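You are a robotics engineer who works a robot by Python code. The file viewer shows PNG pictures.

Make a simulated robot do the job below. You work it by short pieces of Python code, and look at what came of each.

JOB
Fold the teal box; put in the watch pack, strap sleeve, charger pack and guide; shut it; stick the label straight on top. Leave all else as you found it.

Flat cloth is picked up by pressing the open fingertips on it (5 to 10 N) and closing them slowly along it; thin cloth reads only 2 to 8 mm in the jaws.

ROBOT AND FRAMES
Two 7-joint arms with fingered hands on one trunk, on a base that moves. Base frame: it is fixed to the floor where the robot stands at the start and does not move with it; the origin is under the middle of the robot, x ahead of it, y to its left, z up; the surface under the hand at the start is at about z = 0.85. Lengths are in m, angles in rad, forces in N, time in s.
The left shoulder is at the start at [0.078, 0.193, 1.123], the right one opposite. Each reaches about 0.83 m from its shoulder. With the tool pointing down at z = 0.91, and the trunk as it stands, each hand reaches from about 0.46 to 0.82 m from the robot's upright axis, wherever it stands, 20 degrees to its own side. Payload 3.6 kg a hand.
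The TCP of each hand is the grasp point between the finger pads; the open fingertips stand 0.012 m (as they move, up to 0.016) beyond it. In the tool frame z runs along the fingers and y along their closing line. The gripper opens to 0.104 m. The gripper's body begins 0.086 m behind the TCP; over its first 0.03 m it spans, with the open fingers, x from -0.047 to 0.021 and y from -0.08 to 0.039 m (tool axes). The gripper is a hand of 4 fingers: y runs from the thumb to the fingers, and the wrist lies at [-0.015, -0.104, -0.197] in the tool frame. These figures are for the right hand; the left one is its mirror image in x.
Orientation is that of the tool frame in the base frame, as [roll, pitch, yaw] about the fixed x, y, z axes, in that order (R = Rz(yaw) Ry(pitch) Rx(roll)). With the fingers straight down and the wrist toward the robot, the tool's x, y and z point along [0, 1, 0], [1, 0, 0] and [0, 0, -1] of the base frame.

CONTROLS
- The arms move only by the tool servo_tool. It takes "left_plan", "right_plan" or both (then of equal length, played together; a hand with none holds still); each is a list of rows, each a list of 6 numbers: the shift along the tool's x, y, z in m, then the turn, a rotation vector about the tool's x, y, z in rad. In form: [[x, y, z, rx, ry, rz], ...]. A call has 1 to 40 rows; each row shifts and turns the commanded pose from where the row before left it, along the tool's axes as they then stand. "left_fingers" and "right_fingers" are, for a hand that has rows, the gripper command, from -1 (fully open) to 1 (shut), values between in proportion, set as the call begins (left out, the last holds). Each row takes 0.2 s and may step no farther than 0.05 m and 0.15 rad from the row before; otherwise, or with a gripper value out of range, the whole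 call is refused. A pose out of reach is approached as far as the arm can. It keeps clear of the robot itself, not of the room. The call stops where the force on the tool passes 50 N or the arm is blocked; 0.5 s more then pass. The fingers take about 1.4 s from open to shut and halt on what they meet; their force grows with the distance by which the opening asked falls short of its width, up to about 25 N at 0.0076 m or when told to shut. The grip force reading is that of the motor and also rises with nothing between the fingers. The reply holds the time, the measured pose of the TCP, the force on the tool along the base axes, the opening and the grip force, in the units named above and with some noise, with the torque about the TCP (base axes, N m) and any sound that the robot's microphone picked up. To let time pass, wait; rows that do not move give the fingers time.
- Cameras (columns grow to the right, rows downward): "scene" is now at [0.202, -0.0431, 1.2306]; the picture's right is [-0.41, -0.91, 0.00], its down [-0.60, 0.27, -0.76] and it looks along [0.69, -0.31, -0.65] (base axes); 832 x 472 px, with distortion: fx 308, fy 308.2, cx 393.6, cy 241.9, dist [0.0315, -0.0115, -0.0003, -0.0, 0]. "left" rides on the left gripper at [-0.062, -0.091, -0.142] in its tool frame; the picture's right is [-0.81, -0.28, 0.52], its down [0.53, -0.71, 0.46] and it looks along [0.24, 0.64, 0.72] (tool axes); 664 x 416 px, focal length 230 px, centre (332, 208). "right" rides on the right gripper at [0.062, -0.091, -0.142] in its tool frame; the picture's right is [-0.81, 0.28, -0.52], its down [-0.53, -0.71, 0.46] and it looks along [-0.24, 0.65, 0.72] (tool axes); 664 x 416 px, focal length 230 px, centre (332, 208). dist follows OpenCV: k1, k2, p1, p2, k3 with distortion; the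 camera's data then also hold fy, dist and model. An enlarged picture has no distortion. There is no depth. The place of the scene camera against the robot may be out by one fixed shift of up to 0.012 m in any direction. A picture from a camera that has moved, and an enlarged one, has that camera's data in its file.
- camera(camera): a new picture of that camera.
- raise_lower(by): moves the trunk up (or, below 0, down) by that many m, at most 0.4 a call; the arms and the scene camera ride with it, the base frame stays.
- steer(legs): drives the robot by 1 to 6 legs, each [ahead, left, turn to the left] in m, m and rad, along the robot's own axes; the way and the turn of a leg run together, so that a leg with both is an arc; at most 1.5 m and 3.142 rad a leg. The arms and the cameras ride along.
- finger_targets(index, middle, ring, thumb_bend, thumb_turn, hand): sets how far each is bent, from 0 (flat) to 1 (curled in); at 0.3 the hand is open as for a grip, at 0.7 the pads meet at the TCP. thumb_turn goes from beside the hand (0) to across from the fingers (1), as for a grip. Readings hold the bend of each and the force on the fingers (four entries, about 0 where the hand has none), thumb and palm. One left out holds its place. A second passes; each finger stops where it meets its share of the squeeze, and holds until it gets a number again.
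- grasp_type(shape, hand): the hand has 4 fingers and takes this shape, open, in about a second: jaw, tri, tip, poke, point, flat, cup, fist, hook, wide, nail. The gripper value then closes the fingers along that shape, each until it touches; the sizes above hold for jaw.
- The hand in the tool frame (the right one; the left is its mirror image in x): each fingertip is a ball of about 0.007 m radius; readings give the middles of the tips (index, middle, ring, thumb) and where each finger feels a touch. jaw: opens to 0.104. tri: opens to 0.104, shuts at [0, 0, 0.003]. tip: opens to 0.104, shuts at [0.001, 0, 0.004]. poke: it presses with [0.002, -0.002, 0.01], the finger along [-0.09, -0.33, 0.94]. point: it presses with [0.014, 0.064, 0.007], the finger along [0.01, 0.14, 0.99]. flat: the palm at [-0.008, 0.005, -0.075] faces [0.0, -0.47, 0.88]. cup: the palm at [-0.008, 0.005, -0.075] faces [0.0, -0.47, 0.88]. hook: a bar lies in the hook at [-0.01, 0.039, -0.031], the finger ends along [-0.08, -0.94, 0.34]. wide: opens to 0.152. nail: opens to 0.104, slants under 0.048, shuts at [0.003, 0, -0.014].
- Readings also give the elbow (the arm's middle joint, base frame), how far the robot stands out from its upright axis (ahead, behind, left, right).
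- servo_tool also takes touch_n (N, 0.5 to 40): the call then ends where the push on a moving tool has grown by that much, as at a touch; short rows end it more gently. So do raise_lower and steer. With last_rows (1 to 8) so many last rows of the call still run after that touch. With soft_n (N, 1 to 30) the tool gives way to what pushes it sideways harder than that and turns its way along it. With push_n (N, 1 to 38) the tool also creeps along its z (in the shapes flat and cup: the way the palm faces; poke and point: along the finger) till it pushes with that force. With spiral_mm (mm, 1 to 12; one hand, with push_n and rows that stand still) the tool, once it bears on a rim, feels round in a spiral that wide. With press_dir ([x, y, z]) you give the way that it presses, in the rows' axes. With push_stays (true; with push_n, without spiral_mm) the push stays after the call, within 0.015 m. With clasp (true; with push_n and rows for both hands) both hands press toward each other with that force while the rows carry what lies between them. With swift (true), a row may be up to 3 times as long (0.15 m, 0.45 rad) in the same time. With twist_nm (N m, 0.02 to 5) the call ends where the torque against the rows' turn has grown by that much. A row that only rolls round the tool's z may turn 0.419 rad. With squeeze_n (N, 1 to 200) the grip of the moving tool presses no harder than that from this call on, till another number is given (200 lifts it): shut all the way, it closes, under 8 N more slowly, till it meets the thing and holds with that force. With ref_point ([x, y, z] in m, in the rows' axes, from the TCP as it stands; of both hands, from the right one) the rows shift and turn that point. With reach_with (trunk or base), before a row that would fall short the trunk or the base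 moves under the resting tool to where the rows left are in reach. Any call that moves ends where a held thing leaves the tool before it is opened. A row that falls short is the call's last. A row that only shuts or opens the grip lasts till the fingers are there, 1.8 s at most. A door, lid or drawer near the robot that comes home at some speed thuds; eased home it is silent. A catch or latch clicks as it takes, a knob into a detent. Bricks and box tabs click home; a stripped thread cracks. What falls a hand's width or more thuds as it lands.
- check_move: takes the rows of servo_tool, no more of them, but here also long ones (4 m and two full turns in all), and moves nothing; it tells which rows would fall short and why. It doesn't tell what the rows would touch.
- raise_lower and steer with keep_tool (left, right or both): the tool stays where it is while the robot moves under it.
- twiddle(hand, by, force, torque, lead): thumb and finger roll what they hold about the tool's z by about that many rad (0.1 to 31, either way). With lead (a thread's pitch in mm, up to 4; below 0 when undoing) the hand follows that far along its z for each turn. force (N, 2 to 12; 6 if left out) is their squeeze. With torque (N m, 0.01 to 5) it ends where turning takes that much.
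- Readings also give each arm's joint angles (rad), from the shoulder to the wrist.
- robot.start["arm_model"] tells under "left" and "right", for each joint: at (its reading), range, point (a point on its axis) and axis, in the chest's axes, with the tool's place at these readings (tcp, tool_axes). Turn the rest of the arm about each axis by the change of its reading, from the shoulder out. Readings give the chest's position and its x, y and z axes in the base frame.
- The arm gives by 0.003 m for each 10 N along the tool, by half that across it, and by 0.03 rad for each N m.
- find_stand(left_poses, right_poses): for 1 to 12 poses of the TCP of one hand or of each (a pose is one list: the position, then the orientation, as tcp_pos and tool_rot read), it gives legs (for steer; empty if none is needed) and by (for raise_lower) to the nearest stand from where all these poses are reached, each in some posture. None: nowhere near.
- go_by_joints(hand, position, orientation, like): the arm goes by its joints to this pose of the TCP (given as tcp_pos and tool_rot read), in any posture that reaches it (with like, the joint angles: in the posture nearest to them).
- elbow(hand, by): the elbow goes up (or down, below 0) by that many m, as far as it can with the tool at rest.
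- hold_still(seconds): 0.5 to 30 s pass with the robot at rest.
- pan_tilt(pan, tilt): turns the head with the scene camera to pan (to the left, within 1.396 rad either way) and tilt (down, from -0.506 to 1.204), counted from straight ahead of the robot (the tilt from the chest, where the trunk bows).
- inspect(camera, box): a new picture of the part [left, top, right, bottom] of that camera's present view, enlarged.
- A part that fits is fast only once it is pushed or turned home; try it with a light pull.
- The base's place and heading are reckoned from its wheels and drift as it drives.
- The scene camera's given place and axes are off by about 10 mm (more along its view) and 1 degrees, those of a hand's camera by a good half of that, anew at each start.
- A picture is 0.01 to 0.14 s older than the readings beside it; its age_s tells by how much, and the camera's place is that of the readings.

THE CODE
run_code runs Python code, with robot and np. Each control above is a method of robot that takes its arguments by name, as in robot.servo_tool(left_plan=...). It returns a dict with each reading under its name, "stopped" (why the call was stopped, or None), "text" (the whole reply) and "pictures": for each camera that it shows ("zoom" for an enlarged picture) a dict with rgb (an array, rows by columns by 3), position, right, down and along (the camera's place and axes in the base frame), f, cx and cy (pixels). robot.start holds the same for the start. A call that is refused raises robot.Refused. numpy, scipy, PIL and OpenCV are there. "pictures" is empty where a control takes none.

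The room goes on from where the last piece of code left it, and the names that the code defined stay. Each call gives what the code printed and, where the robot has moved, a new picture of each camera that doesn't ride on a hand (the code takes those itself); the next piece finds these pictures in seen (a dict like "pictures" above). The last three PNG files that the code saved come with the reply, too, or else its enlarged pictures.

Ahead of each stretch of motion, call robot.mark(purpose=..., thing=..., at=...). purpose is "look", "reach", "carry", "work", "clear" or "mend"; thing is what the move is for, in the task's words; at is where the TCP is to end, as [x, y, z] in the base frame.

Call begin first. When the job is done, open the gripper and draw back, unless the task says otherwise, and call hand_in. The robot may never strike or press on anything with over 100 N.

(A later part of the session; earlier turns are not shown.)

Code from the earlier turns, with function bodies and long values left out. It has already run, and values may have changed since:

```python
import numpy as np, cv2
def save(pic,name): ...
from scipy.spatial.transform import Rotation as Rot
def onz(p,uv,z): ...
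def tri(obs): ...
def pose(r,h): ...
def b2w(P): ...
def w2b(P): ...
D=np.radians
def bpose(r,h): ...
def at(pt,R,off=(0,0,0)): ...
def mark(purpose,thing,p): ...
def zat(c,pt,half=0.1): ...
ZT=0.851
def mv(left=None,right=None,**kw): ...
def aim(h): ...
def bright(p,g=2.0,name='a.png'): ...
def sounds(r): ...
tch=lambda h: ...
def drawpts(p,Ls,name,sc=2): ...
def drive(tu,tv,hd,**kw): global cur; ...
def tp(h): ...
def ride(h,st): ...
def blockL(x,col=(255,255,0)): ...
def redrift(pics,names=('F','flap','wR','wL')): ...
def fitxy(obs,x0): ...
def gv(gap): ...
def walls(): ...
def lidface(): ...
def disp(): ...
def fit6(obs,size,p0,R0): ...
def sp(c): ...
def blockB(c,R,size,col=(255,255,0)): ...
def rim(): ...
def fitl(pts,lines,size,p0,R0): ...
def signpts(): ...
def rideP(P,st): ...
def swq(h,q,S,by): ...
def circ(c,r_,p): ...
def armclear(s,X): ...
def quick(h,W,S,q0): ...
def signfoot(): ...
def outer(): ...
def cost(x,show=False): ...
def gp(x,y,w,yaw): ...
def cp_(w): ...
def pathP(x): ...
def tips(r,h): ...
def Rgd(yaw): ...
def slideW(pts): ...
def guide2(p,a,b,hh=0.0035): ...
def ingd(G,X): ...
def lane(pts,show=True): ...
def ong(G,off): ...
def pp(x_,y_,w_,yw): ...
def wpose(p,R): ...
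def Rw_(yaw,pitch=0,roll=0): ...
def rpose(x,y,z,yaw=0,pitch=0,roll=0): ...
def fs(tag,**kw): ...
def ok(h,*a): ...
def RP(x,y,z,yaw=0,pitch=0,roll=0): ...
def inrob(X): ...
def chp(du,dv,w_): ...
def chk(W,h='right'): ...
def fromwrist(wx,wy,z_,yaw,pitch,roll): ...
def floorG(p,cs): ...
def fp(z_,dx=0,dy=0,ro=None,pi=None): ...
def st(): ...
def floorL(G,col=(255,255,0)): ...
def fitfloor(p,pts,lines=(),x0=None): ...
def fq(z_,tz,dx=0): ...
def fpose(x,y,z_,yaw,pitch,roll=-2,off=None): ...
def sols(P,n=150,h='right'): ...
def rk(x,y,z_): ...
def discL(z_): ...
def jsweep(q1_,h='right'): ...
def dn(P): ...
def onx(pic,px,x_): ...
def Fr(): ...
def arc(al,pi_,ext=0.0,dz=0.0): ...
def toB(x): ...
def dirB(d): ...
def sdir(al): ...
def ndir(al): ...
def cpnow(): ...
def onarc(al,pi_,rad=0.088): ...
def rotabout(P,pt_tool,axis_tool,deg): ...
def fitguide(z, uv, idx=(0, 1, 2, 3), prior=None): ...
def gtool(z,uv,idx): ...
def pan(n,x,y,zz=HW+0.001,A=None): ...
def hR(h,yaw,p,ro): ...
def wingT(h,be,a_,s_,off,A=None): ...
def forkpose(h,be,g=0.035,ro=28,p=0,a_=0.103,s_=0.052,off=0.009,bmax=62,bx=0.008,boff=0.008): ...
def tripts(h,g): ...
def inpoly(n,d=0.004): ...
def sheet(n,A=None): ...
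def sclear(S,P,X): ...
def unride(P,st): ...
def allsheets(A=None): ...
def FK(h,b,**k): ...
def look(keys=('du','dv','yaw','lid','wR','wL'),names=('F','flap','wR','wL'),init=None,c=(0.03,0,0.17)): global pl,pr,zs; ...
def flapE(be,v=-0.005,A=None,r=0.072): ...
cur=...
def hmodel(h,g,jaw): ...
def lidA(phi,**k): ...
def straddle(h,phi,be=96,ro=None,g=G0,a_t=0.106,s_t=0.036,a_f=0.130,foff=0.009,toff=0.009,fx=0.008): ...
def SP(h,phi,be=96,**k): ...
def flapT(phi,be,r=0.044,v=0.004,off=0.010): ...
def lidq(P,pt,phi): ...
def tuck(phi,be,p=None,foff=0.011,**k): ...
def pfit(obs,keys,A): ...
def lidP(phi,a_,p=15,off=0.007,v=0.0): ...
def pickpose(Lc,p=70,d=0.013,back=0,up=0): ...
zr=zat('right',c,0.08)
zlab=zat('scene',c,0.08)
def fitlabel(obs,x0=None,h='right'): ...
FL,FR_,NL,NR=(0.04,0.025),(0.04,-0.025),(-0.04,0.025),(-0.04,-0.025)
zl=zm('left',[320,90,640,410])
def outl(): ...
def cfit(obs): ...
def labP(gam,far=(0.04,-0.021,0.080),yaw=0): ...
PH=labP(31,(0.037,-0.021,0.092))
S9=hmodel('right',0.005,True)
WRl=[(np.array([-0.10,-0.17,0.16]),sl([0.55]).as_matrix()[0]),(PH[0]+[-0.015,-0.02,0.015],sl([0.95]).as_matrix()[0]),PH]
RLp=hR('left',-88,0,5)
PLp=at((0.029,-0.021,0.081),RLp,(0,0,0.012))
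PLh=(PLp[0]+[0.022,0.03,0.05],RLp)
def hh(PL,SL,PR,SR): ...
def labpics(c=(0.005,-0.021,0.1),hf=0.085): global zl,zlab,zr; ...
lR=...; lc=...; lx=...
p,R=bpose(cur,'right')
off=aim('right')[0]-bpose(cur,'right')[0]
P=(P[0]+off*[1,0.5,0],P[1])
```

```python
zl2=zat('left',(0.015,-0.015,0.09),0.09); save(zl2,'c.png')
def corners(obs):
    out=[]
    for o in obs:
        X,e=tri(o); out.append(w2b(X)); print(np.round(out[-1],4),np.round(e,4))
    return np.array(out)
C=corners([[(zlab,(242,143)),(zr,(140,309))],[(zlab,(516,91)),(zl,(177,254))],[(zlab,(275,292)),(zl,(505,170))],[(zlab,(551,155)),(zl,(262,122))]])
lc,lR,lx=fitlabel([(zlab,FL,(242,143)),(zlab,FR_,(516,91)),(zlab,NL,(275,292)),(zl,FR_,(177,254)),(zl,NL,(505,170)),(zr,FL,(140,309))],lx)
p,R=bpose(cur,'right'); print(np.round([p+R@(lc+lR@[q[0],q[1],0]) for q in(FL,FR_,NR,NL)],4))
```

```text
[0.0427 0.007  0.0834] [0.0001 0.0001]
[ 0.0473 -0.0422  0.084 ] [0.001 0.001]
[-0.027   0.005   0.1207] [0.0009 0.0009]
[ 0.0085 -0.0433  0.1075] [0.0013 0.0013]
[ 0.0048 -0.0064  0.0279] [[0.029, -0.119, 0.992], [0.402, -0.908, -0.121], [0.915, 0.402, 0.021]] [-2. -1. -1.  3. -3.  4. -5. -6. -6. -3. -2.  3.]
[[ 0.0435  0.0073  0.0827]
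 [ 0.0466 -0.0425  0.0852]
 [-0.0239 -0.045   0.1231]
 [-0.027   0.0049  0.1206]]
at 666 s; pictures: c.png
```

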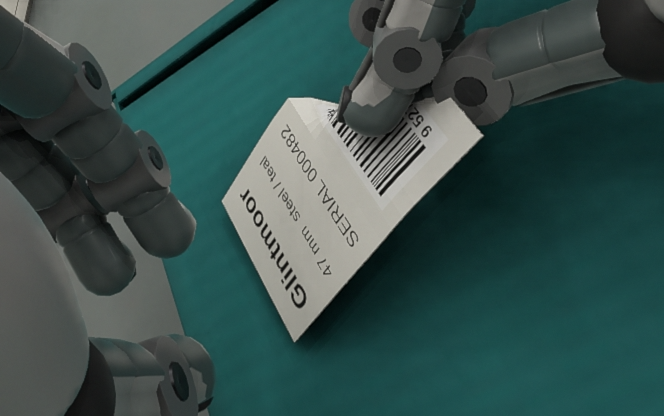

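```python
P=labP(30,(0.042,-0.021,0.0785),yaw=0); off=aim('right')[0]-bpose(cur,'right')[0]; print(off)
PL2=(PLp[0]+[0.014,0.006,0.024],RLp)
mark('carry','label',P[0])
r=mv(left=[PL2],right=[P],step=0.009,ang=0.025,squeeze_n=7); print(tch('right'),cur['right_fingertips'],cur['right_grip_force']); sounds(cur)
labpics(c=(0.01,-0.019,0.095),hf=0.085)
```

```text
[-0.0002  0.0007  0.0004]
left tcp(b) [ 0.0418 -0.0145  0.1166] F(b) [-0.2 -0.4  1.1] gap 0.0187 ff [0.0, 0.0, 0.1, 0.0, 0.1, 0.0] elbow(b) [-0.2    0.254  0.28 ] q [1.237, 0.269, -0.904, 1.203, 1.311, -1.272, -0.913]
right tcp(b) [-0.0203 -0.0249  0.1099] F(b) [ 0.2  0.1 -1.2] gap 0.0 ff [14.0, 5.5, 0.1, 0.0, 18.6, 0.1] elbow(b) [-0.36  -0.157  0.139] q [0.545, -0.031, -1.019, 1.52, -1.22, -1.744, 2.368]
[[0.0031, -0.0013, 0.0041], [-0.0071, -0.0031, 0.0029], None, [0.0004, -0.0026, 0.0032]] [[0.007, 0.0026, 0.0034], [-0.0117, -0.0002, 0.0029], [-0.0267, -0.0012, 0.0], [-0.001, -0.0037, 0.0019]] 7.3
[]
at 667 s; pictures: scene, a.png, b.png, c.png
```

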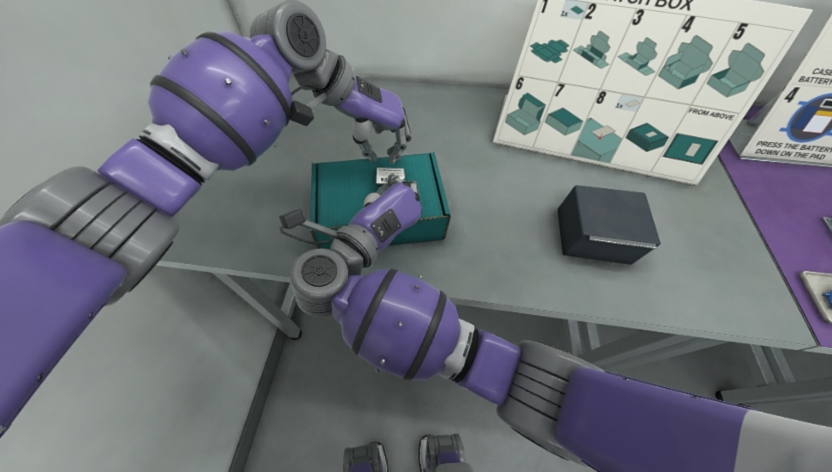

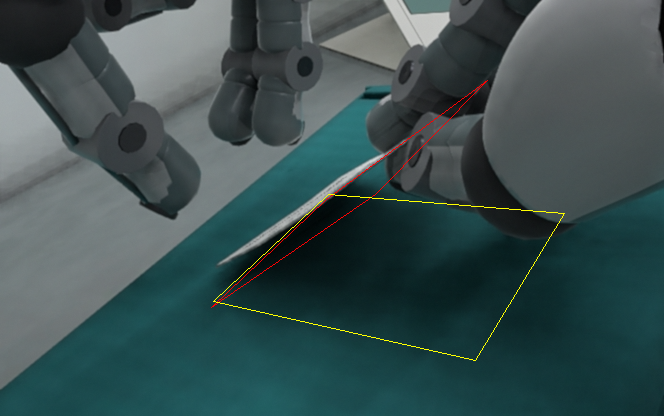

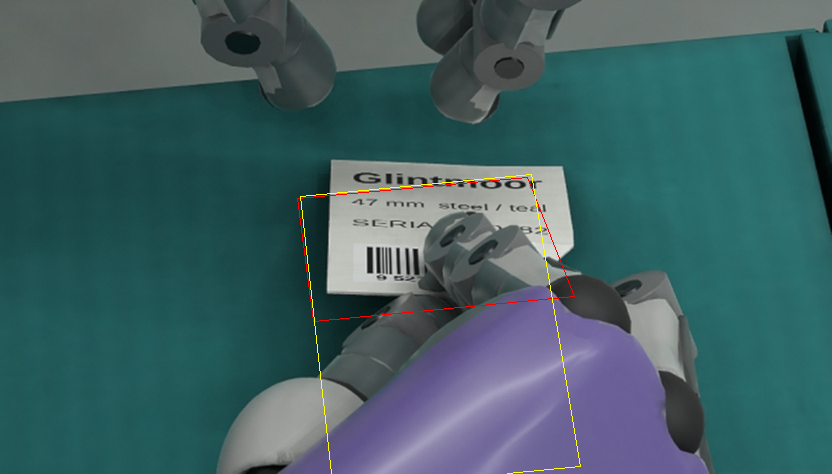

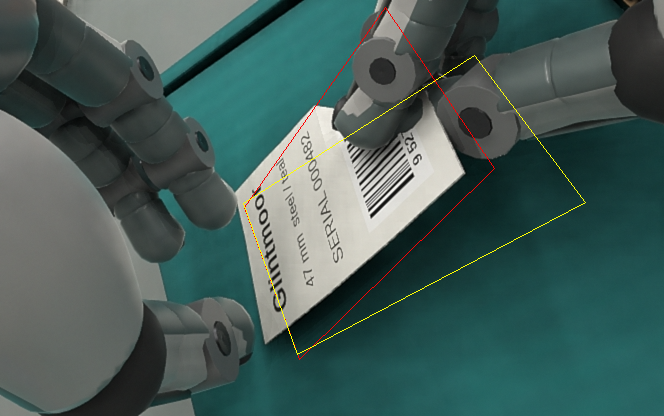

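```python
C=corners([[(zlab,(331,159)),(zr,(219,264)),(zl,(265,343))],[(zlab,(563,167)),(zl,(236,207))],[(zlab,(327,293)),(zl,(465,175))],[(zlab,(575,249)),(zl,(315,105))]])
lc,lR,lx=fitlabel([(zlab,FL,(331,159)),(zlab,FR_,(563,167)),(zlab,NL,(327,293)),(zl,FL,(265,343)),(zl,FR_,(236,207)),(zl,NL,(465,175)),(zr,FL,(219,264))],lx)
p,R=bpose(cur,'right'); print(np.round([p+R@(lc+lR@[q[0],q[1],0]) for q in(FL,FR_,NR,NL)],4))
```

```text
[ 0.0454 -0.0031  0.0839] [0.0003 0.0017 0.0019]
[ 0.0478 -0.0534  0.071 ] [0.0015 0.0015]
[-0.0234  0.0019  0.1182] [0.0008 0.0008]
[ 0.0022 -0.05    0.096 ] [0.0004 0.0004]
[ 0.0043 -0.0015  0.032 ] [[0.048, -0.044, 0.998], [0.514, -0.856, -0.062], [0.857, 0.516, -0.019]] [ -1.  -0.  -3.   3.  -1.   4.  -4.  -2.  -2. -15.  -5.  -3.  -9.  10.]
[[ 0.048  -0.0032  0.0817]
 [ 0.0426 -0.0527  0.0775]
 [-0.0286 -0.048   0.1135]
 [-0.0233  0.0015  0.1177]]
at 667 s; pictures: none, as the robot has not moved
```

```python
def rigid(P,c,rv,t):
    Rm=Rot.from_rotvec(D(np.array(rv,float))).as_matrix(); return (np.array(c)+Rm@(P[0]-c)+t,Rm@P[1])
a=aim('right'); P=rigid(a,np.array([0.044,-0.0275,0.081]),(-2.5,0,4.3),[-0.002,0.0055,-0.0015]); print(P[0]-a[0])
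mark('carry','label',P[0])
r=mv(right=[P],step=0.003,ang=0.03); print(tch('right'),cur['right_fingertips'],cur['right_grip_force']); sounds(cur)
labpics(c=(0.01,-0.019,0.095),hf=0.085)
```

```text
[-0.0021  0.0021 -0.0015]
right tcp(b) [-0.0215 -0.0228  0.1093] F(b) [ 0.6 -0.5 -1. ] gap 0.0 ff [13.2, 5.0, 0.1, 0.0, 17.4, 0.0] elbow(b) [-0.37  -0.171  0.135] q [0.534, 0.014, -1.047, 1.564, -1.216, -1.698, 2.334]
[[0.0031, 0.0001, 0.004], [-0.0078, -0.0038, 0.0038], None, [-0.0002, -0.0017, 0.0036]] [[0.007, 0.0026, 0.0034], [-0.0117, -0.0002, 0.0029], [-0.0267, -0.0012, 0.0], [-0.001, -0.0037, 0.0019]] 7.2
[]
at 668 s; pictures: scene, a.png, b.png, c.png
```

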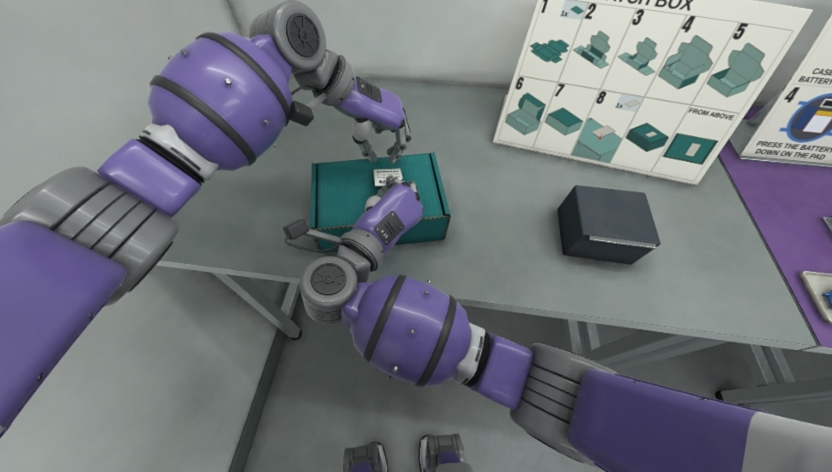

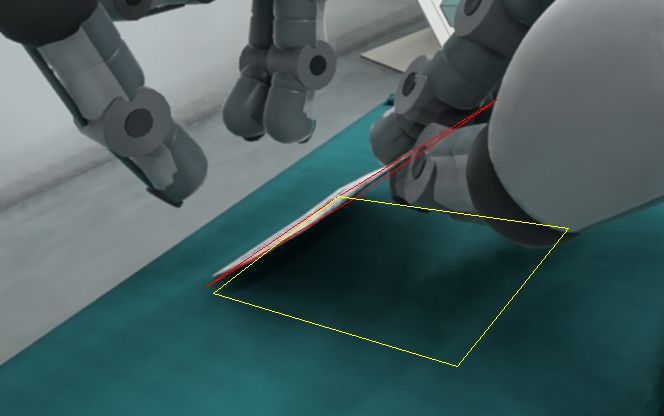

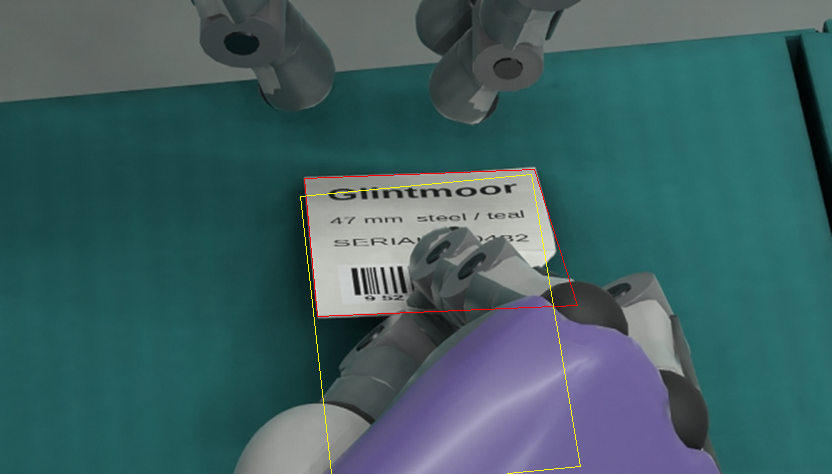

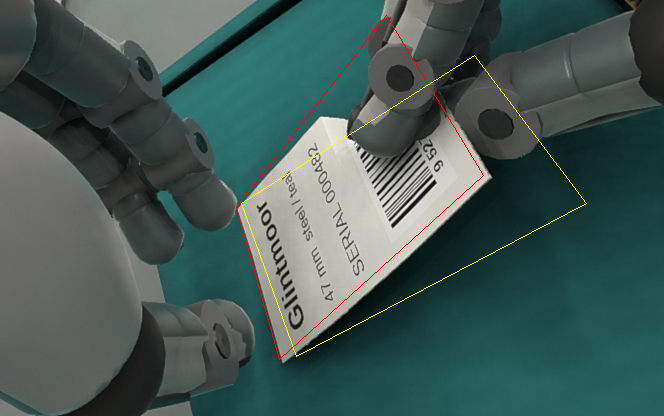

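```python
C=corners([[(zlab,(303,178)),(zr,(212,276)),(zl,(283,363))],[(zlab,(537,167)),(zl,(236,207))],[(zlab,(318,318)),(zl,(492,177))],[(zlab,(556,257)),(zl,(320,117))]])
print([np.round(w2b(onz(zlab,uv,ZT+w_)),4) for uv,w_ in(((303,178),0.0805),((537,167),0.0795))])
print(np.degrees(np.arctan2(*(C[0]-C[2])[[1,0]])),np.degrees(np.arctan2(*(C[1]-C[3])[[1,0]])))
```

```text
[0.0423 0.0032 0.0827] [0.0002 0.0017 0.0018]
[ 0.0432 -0.0475  0.078 ] [0.0003 0.0003]
[-0.0274  0.0041  0.116 ] [0.0007 0.0007]
[ 0.0024 -0.0463  0.0944] [0.0001 0.0001]
[array([0.0442, 0.0031, 0.0805]), array([ 0.0421, -0.0475,  0.0795])]
-0.6892623250677088 -1.689338010356868
at 668 s; pictures: none, as the robot has not moved
```

```python
RLp=hR('left',-77,0,5); MIDL=np.array([-0.004,0,0.012])
PLp=at((0.0345,-0.022,0.0795),RLp,MIDL)
W=[(PLp[0]+[0.001,0,0.009],RLp)]
print(hh(PLp,hmodel('left',0.0165,False),bpose(cur,'right'),S9))
mark('work','label',PLp[0])
r=mv(left=W,step=0.008,ang=0.08,quiet=True); print(r['stopped'],tch('left'))
if not r['stopped']: r=mv(left=[(PLp[0]+[0,0,-0.006],RLp)],step=0.002,touch_n=5)
print(tch('left'),cur['left_fingertips'],cur['right_finger forces']); sounds(cur)
labpics(c=(0.01,-0.019,0.09),hf=0.085)
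```

```text
0.034
None None
STOPPED: stopped in row 8 (left hand): the force on the tool changed by as much as was asked; the commanded pose now lies on the row's line, as far along as the tool got
left tcp(b) [ 0.0387 -0.0212  0.0923] F(b) [-0.3 -0.4  2. ] gap 0.0166 ff [0.0, 0.1, 0.0, 0.0, 2.0, 0.1] elbow(b) [-0.216  0.26   0.26 ] q [1.155, 0.293, -0.915, 1.304, 1.171, -1.159, -0.682]
[None, None, None, [-0.0032, -0.0195, 0.0129]] [[-0.0083, 0.0165, 0.004], [0.0086, 0.0159, 0.0041], [0.0246, -0.0079, -0.0558], [0.0, -0.0171, 0.0029]] [12.3, 4.7, 0.0, 0.0, 16.6, 0.0]
[]
at 671 s; pictures: scene, a.png, b.png, c.png
```

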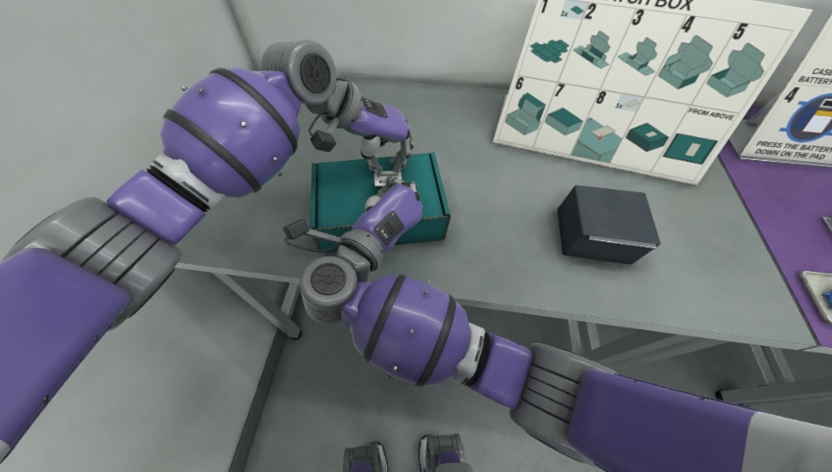

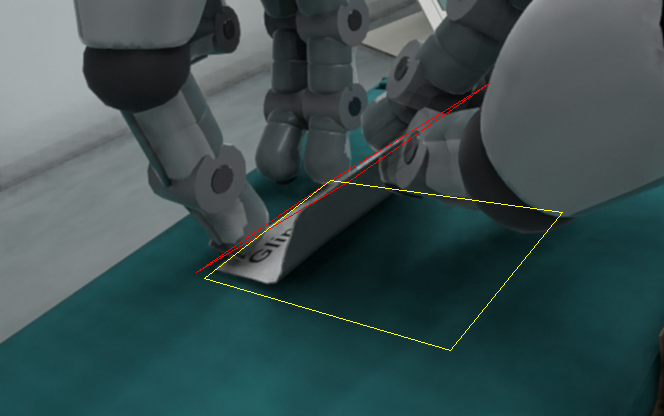

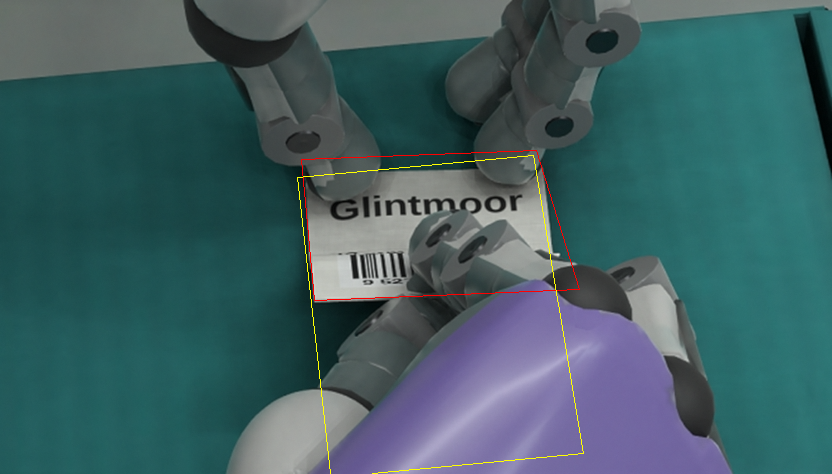

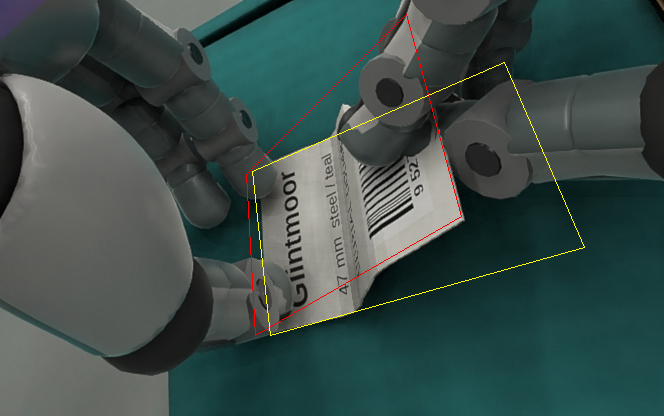

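```python
a=aim('right'); al=aim('left')
W=[(a[0]+[0.0005,0,0],a[1]),(a[0]+[0.001,0,0.001],a[1]),(a[0]+[0.001,0,0.002],a[1]),(a[0]+[0.0,0,0.003],a[1])]
mark('clear','label',a[0]+[-0.05,0,0.01])
r=mv(left=[(al[0]+[0,0,-0.0012],al[1])],right=W,step=0.01,hold=1,right_fingers=gv(0.036),squeeze_n=25,quiet=True); print(r['stopped'],cur['right_finger forces'],cur['right_fingertips'],cur['left_finger forces']); sounds(cur)
def labpics2(c=(0.0,-0.019,0.09),hf=0.085):
    global zr,zlab,zl
    zr=zat('right',c,hf); zlab=zat('scene',c,hf); zl=zat('left',c,hf)
    TG=b2w(np.array([[q[0],q[1]-0.021,0.079] for q in(FL,FR_,NR,NL,FL)]))
    for z_,n in((zr,'a.png'),(zlab,'b.png'),(zl,'c.png')): drawpts(z_,[(TG,(255,255,0))],n,1)
labpics2()
```

```text
None [0.0, 0.0, 0.0, 0.0, 0.7, 0.0] [[0.0058, 0.0245, 0.004], [-0.0116, 0.0247, 0.0028], [-0.027, 0.0262, 0.0003], [-0.0002, -0.0259, 0.0027]] [0.0, 0.1, 0.1, 0.0, 2.0, 0.1]
[]
at 674 s; pictures: scene, a.png, b.png, c.png
```

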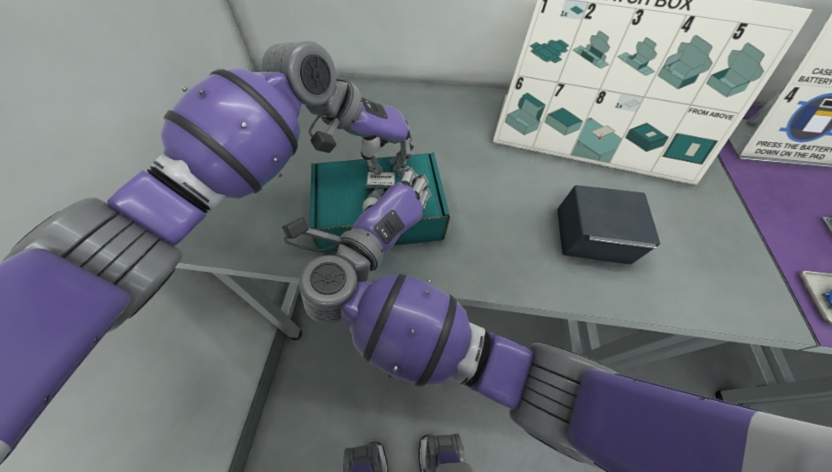

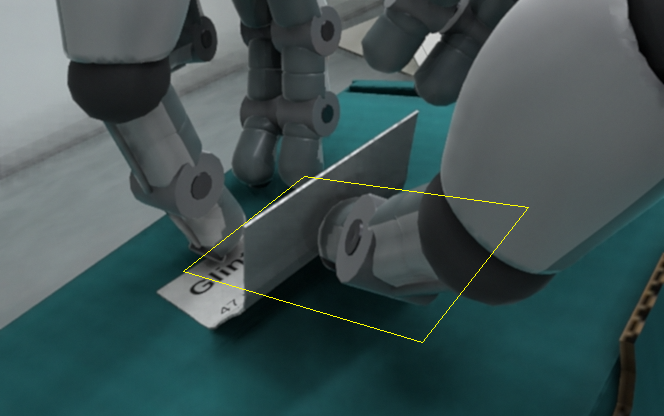

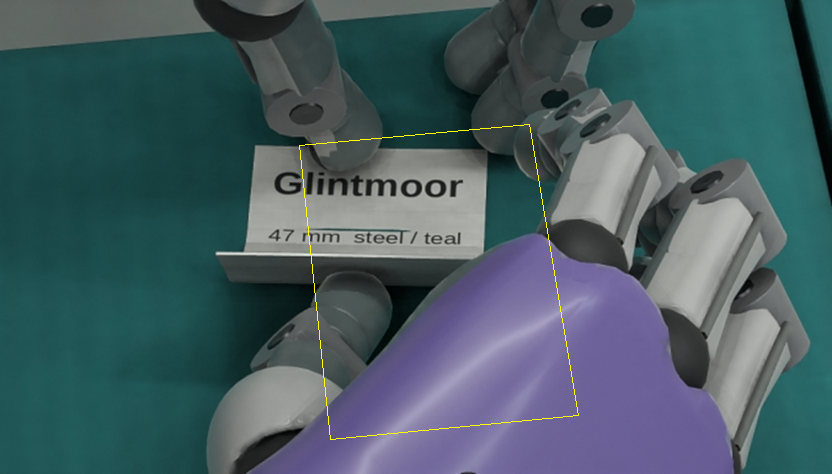

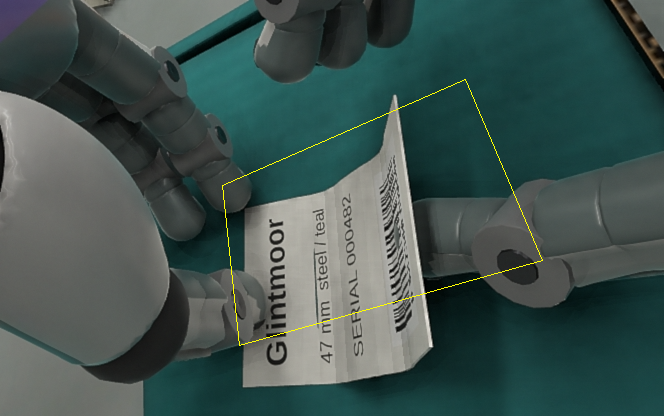

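```python
def edge2(zp,uvs,w_=0.0795):
    Q=np.array([w2b(onz(zp,uv,ZT+w_)) for uv in uvs]); d=Q[0]-Q[1]; print(np.round(Q,4).tolist(),'mid',np.round((Q[0]+Q[1])/2,4),'yaw',round(float(np.degrees(np.arctan2(-d[0],d[1]))),1)); return Q
edge2(zlab,[(255,145),(487,151)]); edge2(zl,[(243,387),(246,209)])
a=aim('right'); al=aim('left')
PR_=(a[0]+[-0.002,-0.0145,0.003],a[1]); PL_=(al[0]+[0.001,-0.0095,0.0006],al[1])
mark('mend','label',PR_[0])
r=mv(left=[PL_],right=[PR_],step=0.003,touch_n=4); print(tch('left'),tch('right')); sounds(cur)
labpics2()
```

```text
[[0.0409, 0.0134, 0.0795], [0.0329, -0.0359, 0.0795]] mid [ 0.0369 -0.0113  0.0795] yaw -9.1
[[0.0398, 0.0148, 0.0795], [0.0319, -0.0344, 0.0795]] mid [ 0.0359 -0.0098  0.0795] yaw -9.2
left tcp(b) [ 0.0402 -0.0295  0.0919] F(b) [-0.8  0.1  2.4] gap 0.0178 ff [0.1, 0.0, 0.1, 0.0, 2.1, 0.0] elbow(b) [-0.21   0.254  0.258] q [1.164, 0.265, -0.922, 1.276, 1.157, -1.154, -0.674]
right tcp(b) [-0.0224 -0.0387  0.1145] F(b) [ 1.4 -0.6 -0.2] gap 0.039 ff [0.0, 0.0, 0.0, 0.0, 0.4, 0.0] elbow(b) [-0.372 -0.185  0.134] q [0.52, 0.058, -1.031, 1.63, -1.21, -1.693, 2.307]
[None, None, None, [-0.0029, -0.0195, 0.0114]] [None, None, None, [0.0069, -0.0235, 0.0056]]
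[]
at 675 s; pictures: scene, a.png, b.png, c.png
```

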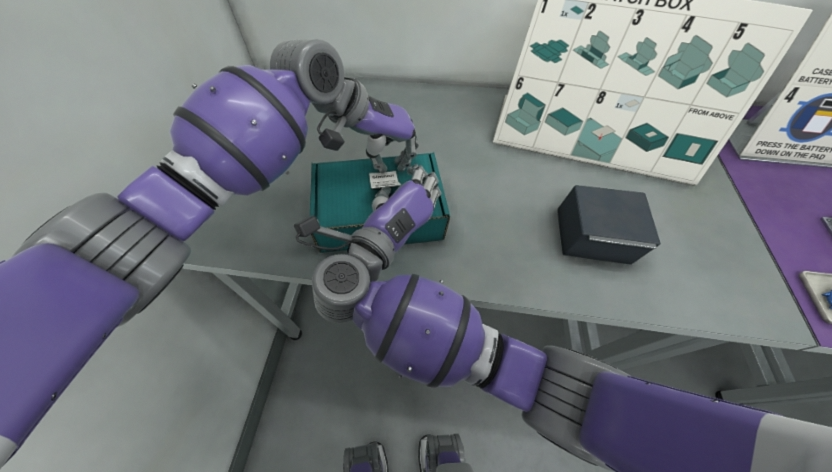

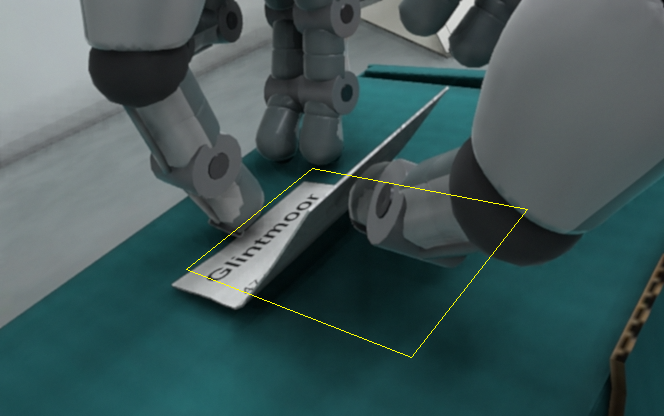

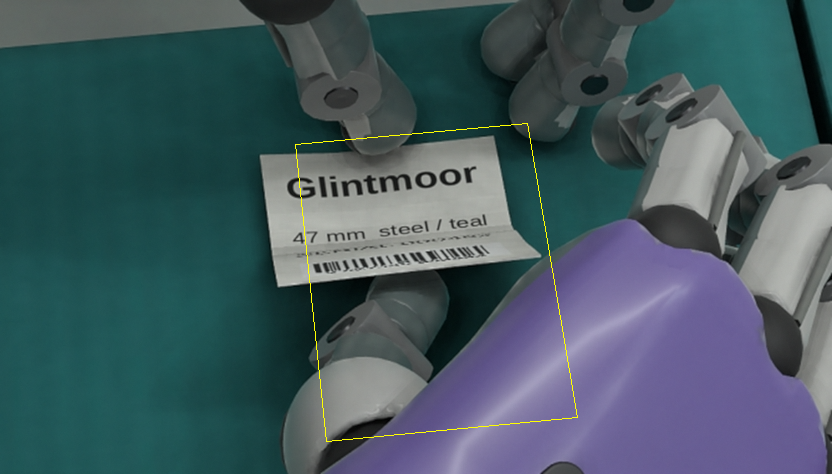

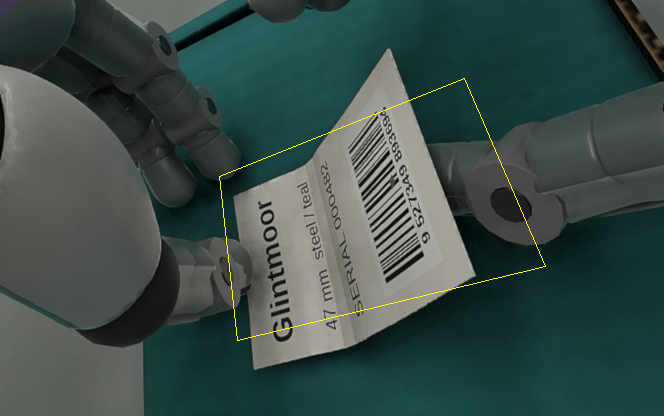

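```python
Q1=edge2(zlab,[(260,155),(494,136)]); Q2=edge2(zl,[(254,369),(234,197)])
print(np.round([w2b(onz(zlab,uv,ZT+0.0795)) for uv in((271,249),(512,228))],4).tolist(),np.round([w2b(onz(zl,uv,ZT+0.0795)) for uv in((351,347),(311,162))],4).tolist())
p,R=bpose(cur,'left'); print('thumb contact',np.round(p+R@np.array(tch('left')[3]),4))
```

```text
[[0.0375, 0.0116, 0.0795], [0.0367, -0.0384, 0.0795]] mid [ 0.0371 -0.0134  0.0795] yaw -0.9
[[0.0355, 0.012, 0.0795], [0.0351, -0.0371, 0.0795]] mid [ 0.0353 -0.0125  0.0795] yaw -0.4
[[0.011, 0.0113, 0.0795], [0.0105, -0.0391, 0.0795]] [[0.0073, 0.0117, 0.0795], [0.0073, -0.0389, 0.0795]]
thumb contact [ 0.0339 -0.0111  0.08  ]
at 675 s; pictures: none, as the robot has not moved
```

```python
al=aim('left'); P=(al[0]+[0,0,-0.004],al[1])
mark('work','label',P[0])
r=mv(left=[P],step=0.002,hold=3); print(tch('left'),cur.get('left_mean force'),cur['right_finger forces']); sounds(cur)
labpics2()
```

```text
left tcp(b) [ 0.0397 -0.03    0.0917] F(b) [ 0.9  2.8 10.1] gap 0.0179 ff [0.0, 0.1, 0.0, 0.0, 9.9, 0.0] elbow(b) [-0.215  0.249  0.257] q [1.164, 0.264, -0.923, 1.278, 1.152, -1.152, -0.672]
[None, None, None, [-0.0018, -0.0199, 0.0121]] [-0.02, 1.88, 10.06] [0.0, 0.0, 0.0, 0.1, 0.4, 0.0]
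[]
at 677 s; pictures: scene, a.png, b.png, c.png
```

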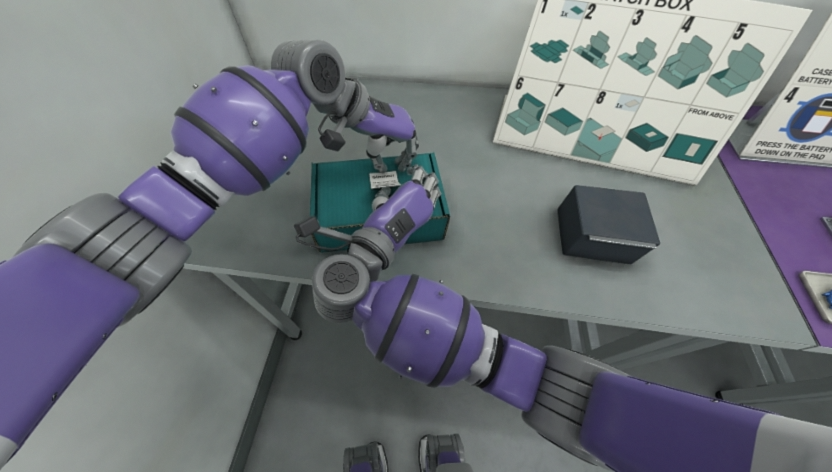

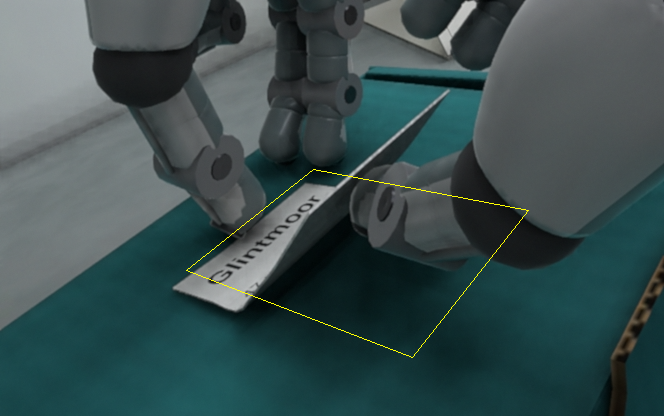

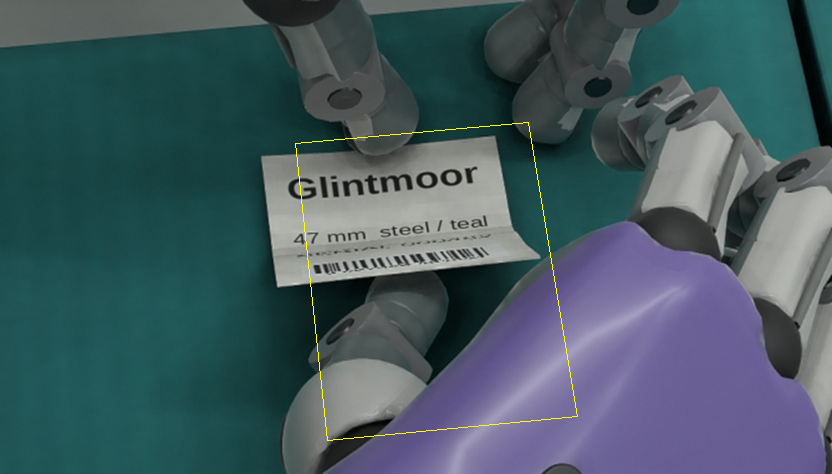

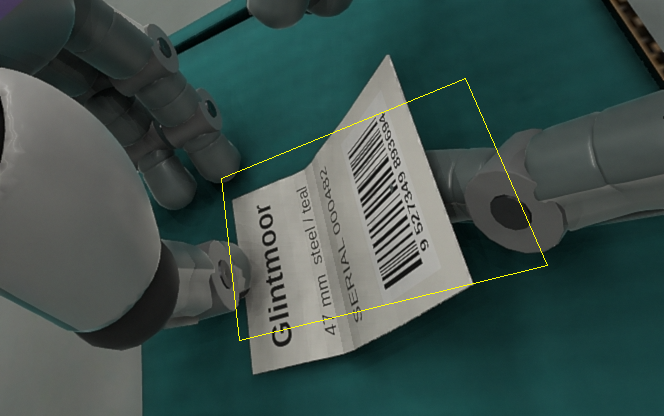

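```python
RLp=hR('left',-77,-3.5,6); al=aim('left'); ml=bpose(cur,'left')
PLp=at((0.022,-0.0125,0.0795),RLp,(-0.004,-0.001,0.012))
W=[(ml[0]+[0,0,0.005],al[1]),(PLp[0]+[0,0,0.006],RLp)]
mark('work','label',PLp[0])
r=mv(left=W,step=0.008,ang=0.08,quiet=True); print(r['stopped'],tch('left'))
if not r['stopped']: r=mv(left=[(PLp[0]+[0,0,-0.005],RLp)],step=0.003,touch_n=11,hold=2)
print(tch('left'),cur['right_finger forces']); sounds(cur)
p,R=bpose(cur,'left'); print([np.round(p+R@np.array(t),4) for t in tch('left') if t])
labpics2()
```

```text
None None
left tcp(b) [ 0.0257 -0.0143  0.0919] F(b) [-0.  -0.3  7.9] gap 0.0184 ff [7.8, 0.1, 0.1, 0.1, 0.0, 0.0] elbow(b) [-0.22   0.272  0.254] q [1.141, 0.321, -0.937, 1.389, 1.108, -1.185, -0.602]
[[-0.0127, 0.0135, 0.0118], None, None, None] [0.0, 0.0, 0.1, 0.1, 0.1, 0.0]
[]
[array([ 0.0178, -0.0297,  0.0784])]
at 680 s; pictures: scene, a.png, b.png, c.png
```

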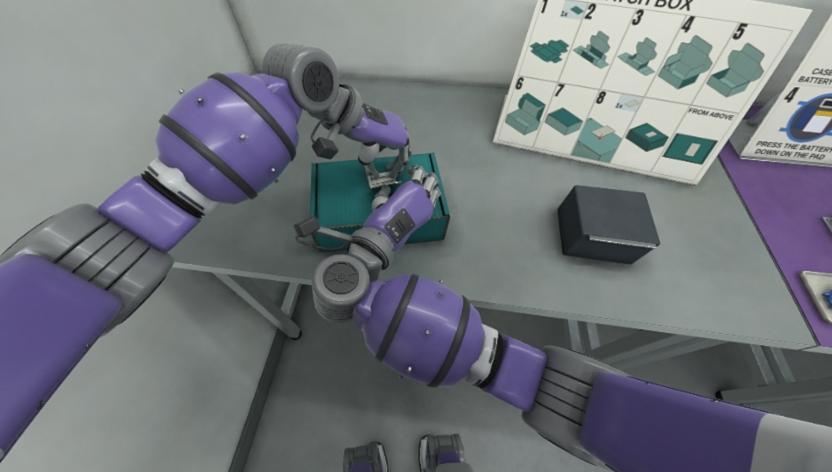

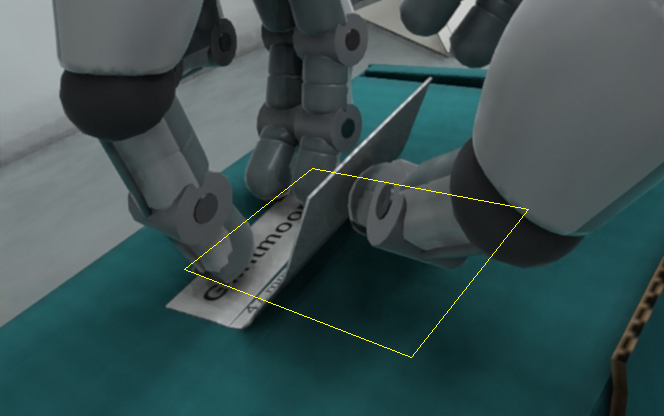

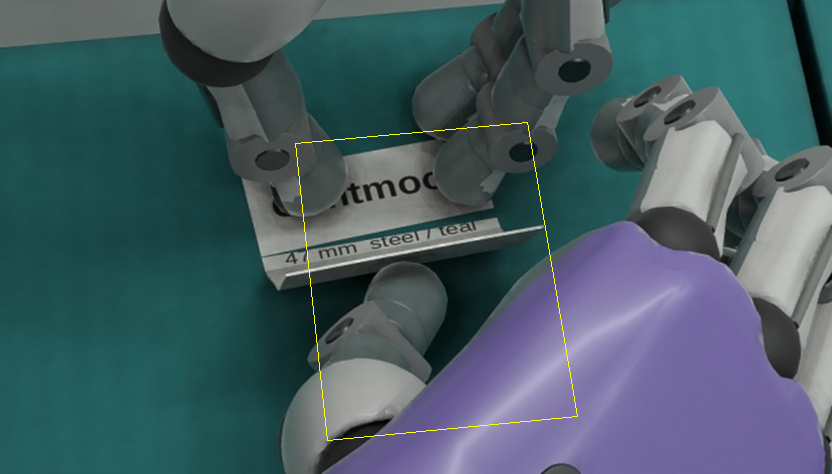

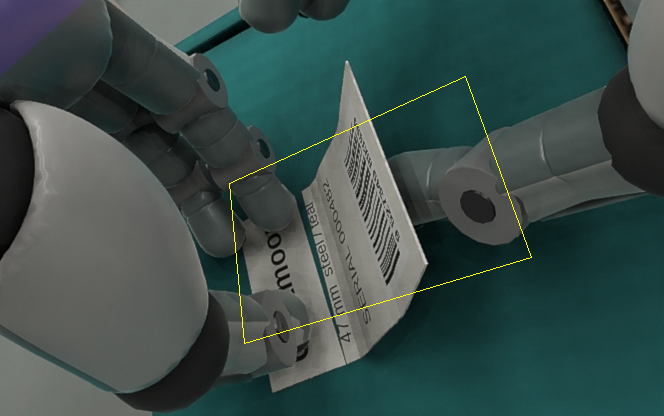

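```python
zlab2=zat('scene',(0.015,-0.01,0.08),0.055); zl2=zat('left',(0.015,-0.01,0.08),0.06); zr2=zat('right',(0.01,-0.005,0.09),0.06); save(zlab2,'b.png'); save(zl2,'c.png'); bright(zr2,1.4,'a.png')
print(np.round([w2b(onz(zl,uv,ZT+0.079)) for uv in((273,392),(360,358),(304,191))],4).tolist())
print(np.round([w2b(onz(zlab,uv,ZT+0.079)) for uv in((243,180),(260,257),(495,207),(267,277),(498,219))],4).tolist())
print(np.round([w2b(onz(zr,uv,ZT+0.079)) for uv in((166,306),(243,329))],4).tolist())
```

```text
[[0.0324, 0.0182, 0.079], [0.0058, 0.0154, 0.079], [0.0134, -0.0331, 0.079]]
[[0.0311, 0.0158, 0.079], [0.0093, 0.0138, 0.079], [0.017, -0.0362, 0.079], [0.0038, 0.0127, 0.079], [0.0136, -0.0365, 0.079]]
[[0.032, 0.0153, 0.079], [0.0038, 0.0127, 0.079]]
at 680 s; pictures: b.png, c.png, a.png
```

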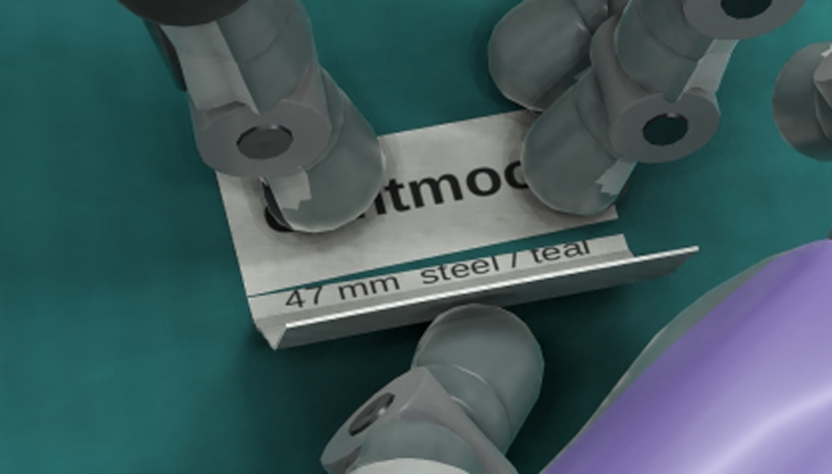

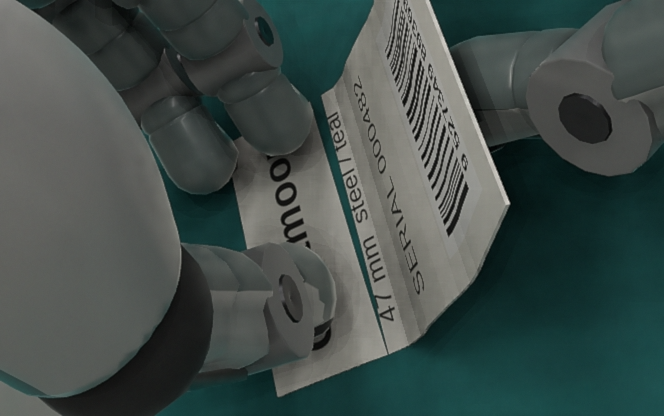

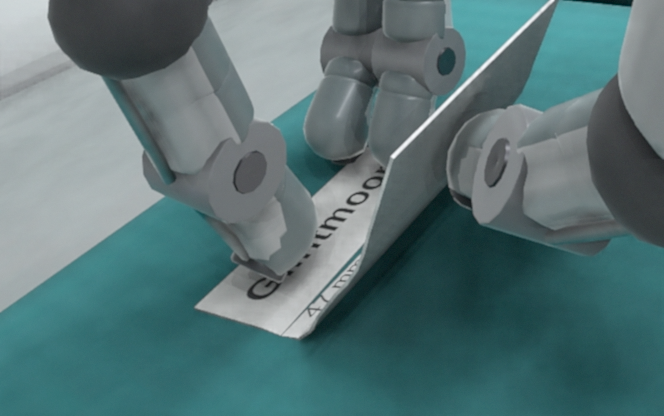

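```python
al=aim('left'); ml=bpose(cur,'left'); a=aim('right'); print(al[0]-ml[0])
PL_=(al[0]+[0,0,0.0026],al[1]); W=[(a[0]+[0.003,0,0],a[1])]
mark('mend','label',a[0]+[0.003,0.004,0])
r=mv(left=[PL_],right=W,step=0.002,hold=1); print(tch('left'),tch('right'))
labpics2()
```

```text
[-0.0007  0.0008 -0.0049]
left tcp(b) [ 0.0255 -0.0136  0.0932] F(b) [-0.6  1.7  5.7] gap 0.0174 ff [5.8, 0.0, 0.0, 0.0, 0.1, 0.0] elbow(b) [-0.221  0.271  0.258] q [1.145, 0.321, -0.937, 1.389, 1.108, -1.192, -0.6]
right tcp(b) [-0.0188 -0.0366  0.1153] F(b) [-0.2 -0.5  0.8] gap 0.038 ff [0.1, 0.0, 0.0, 0.1, 0.0, 0.0] elbow(b) [-0.369 -0.183  0.137] q [0.527, 0.051, -1.028, 1.62, -1.206, -1.688, 2.307]
[[-0.0125, 0.0153, 0.0121], None, None, None] None
at 680 s; pictures: scene, a.png, b.png, c.png
```

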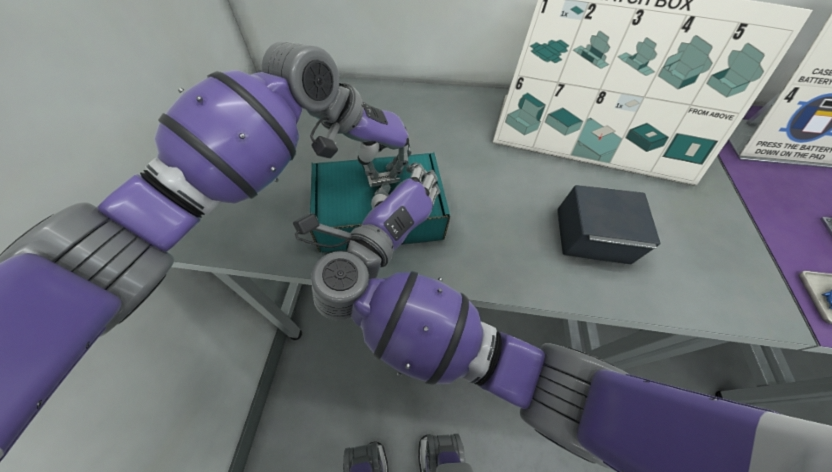

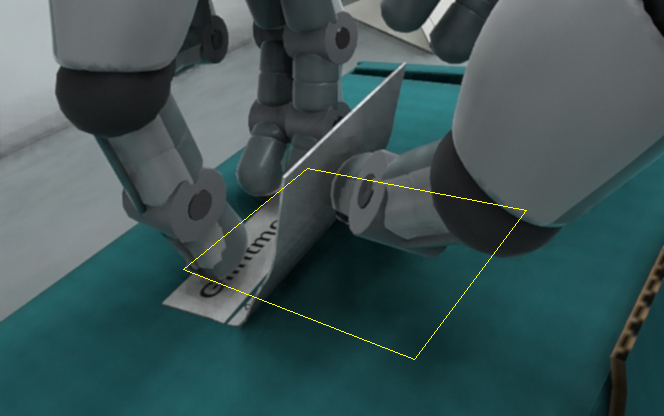

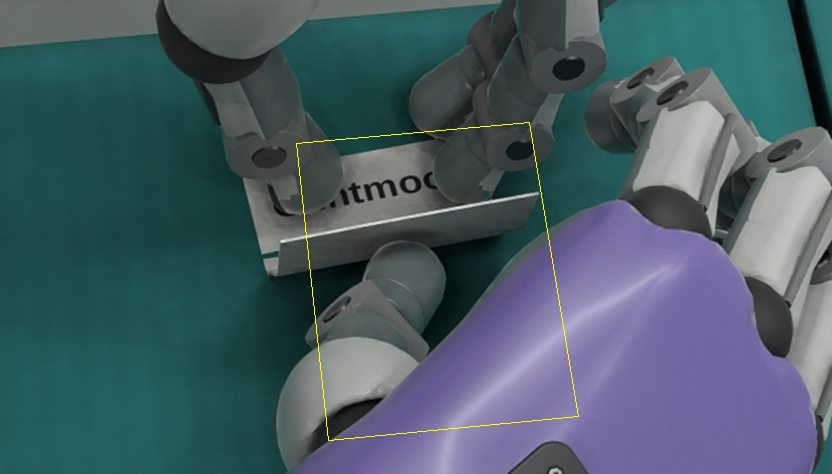

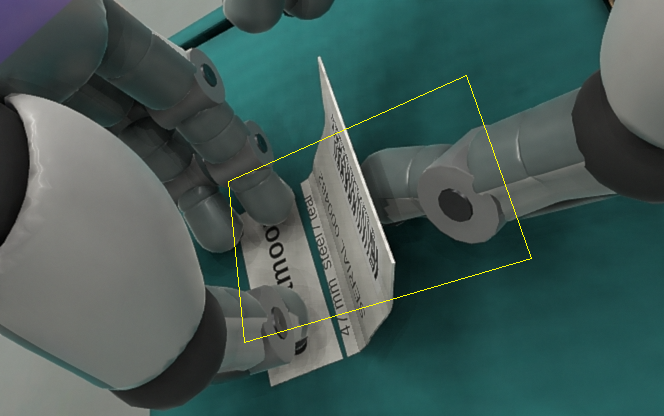

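```python
al=aim('left'); ml=bpose(cur,'left'); print(al[0]-ml[0])
PL_=(al[0]+[0,0,0.0055],al[1])
mark('mend','label',PL_[0])
r=mv(left=[PL_],step=0.003,hold=1); print(tch('left'),tch('right'),cur['right_finger forces'])
labpics2()
```

```text
[-0.0004  0.0002 -0.0037]
left tcp(b) [ 0.0249 -0.0135  0.0943] F(b) [-0.1  0.  -0.3] gap 0.0191 ff [0.0, 0.0, 0.1, 0.1, 0.0, 0.0] elbow(b) [-0.219  0.271  0.261] q [1.148, 0.325, -0.937, 1.4, 1.105, -1.201, -0.592]
None None [0.0, 0.0, 0.0, 0.0, 0.1, 0.0]
at 681 s; pictures: scene, a.png, b.png, c.png
```

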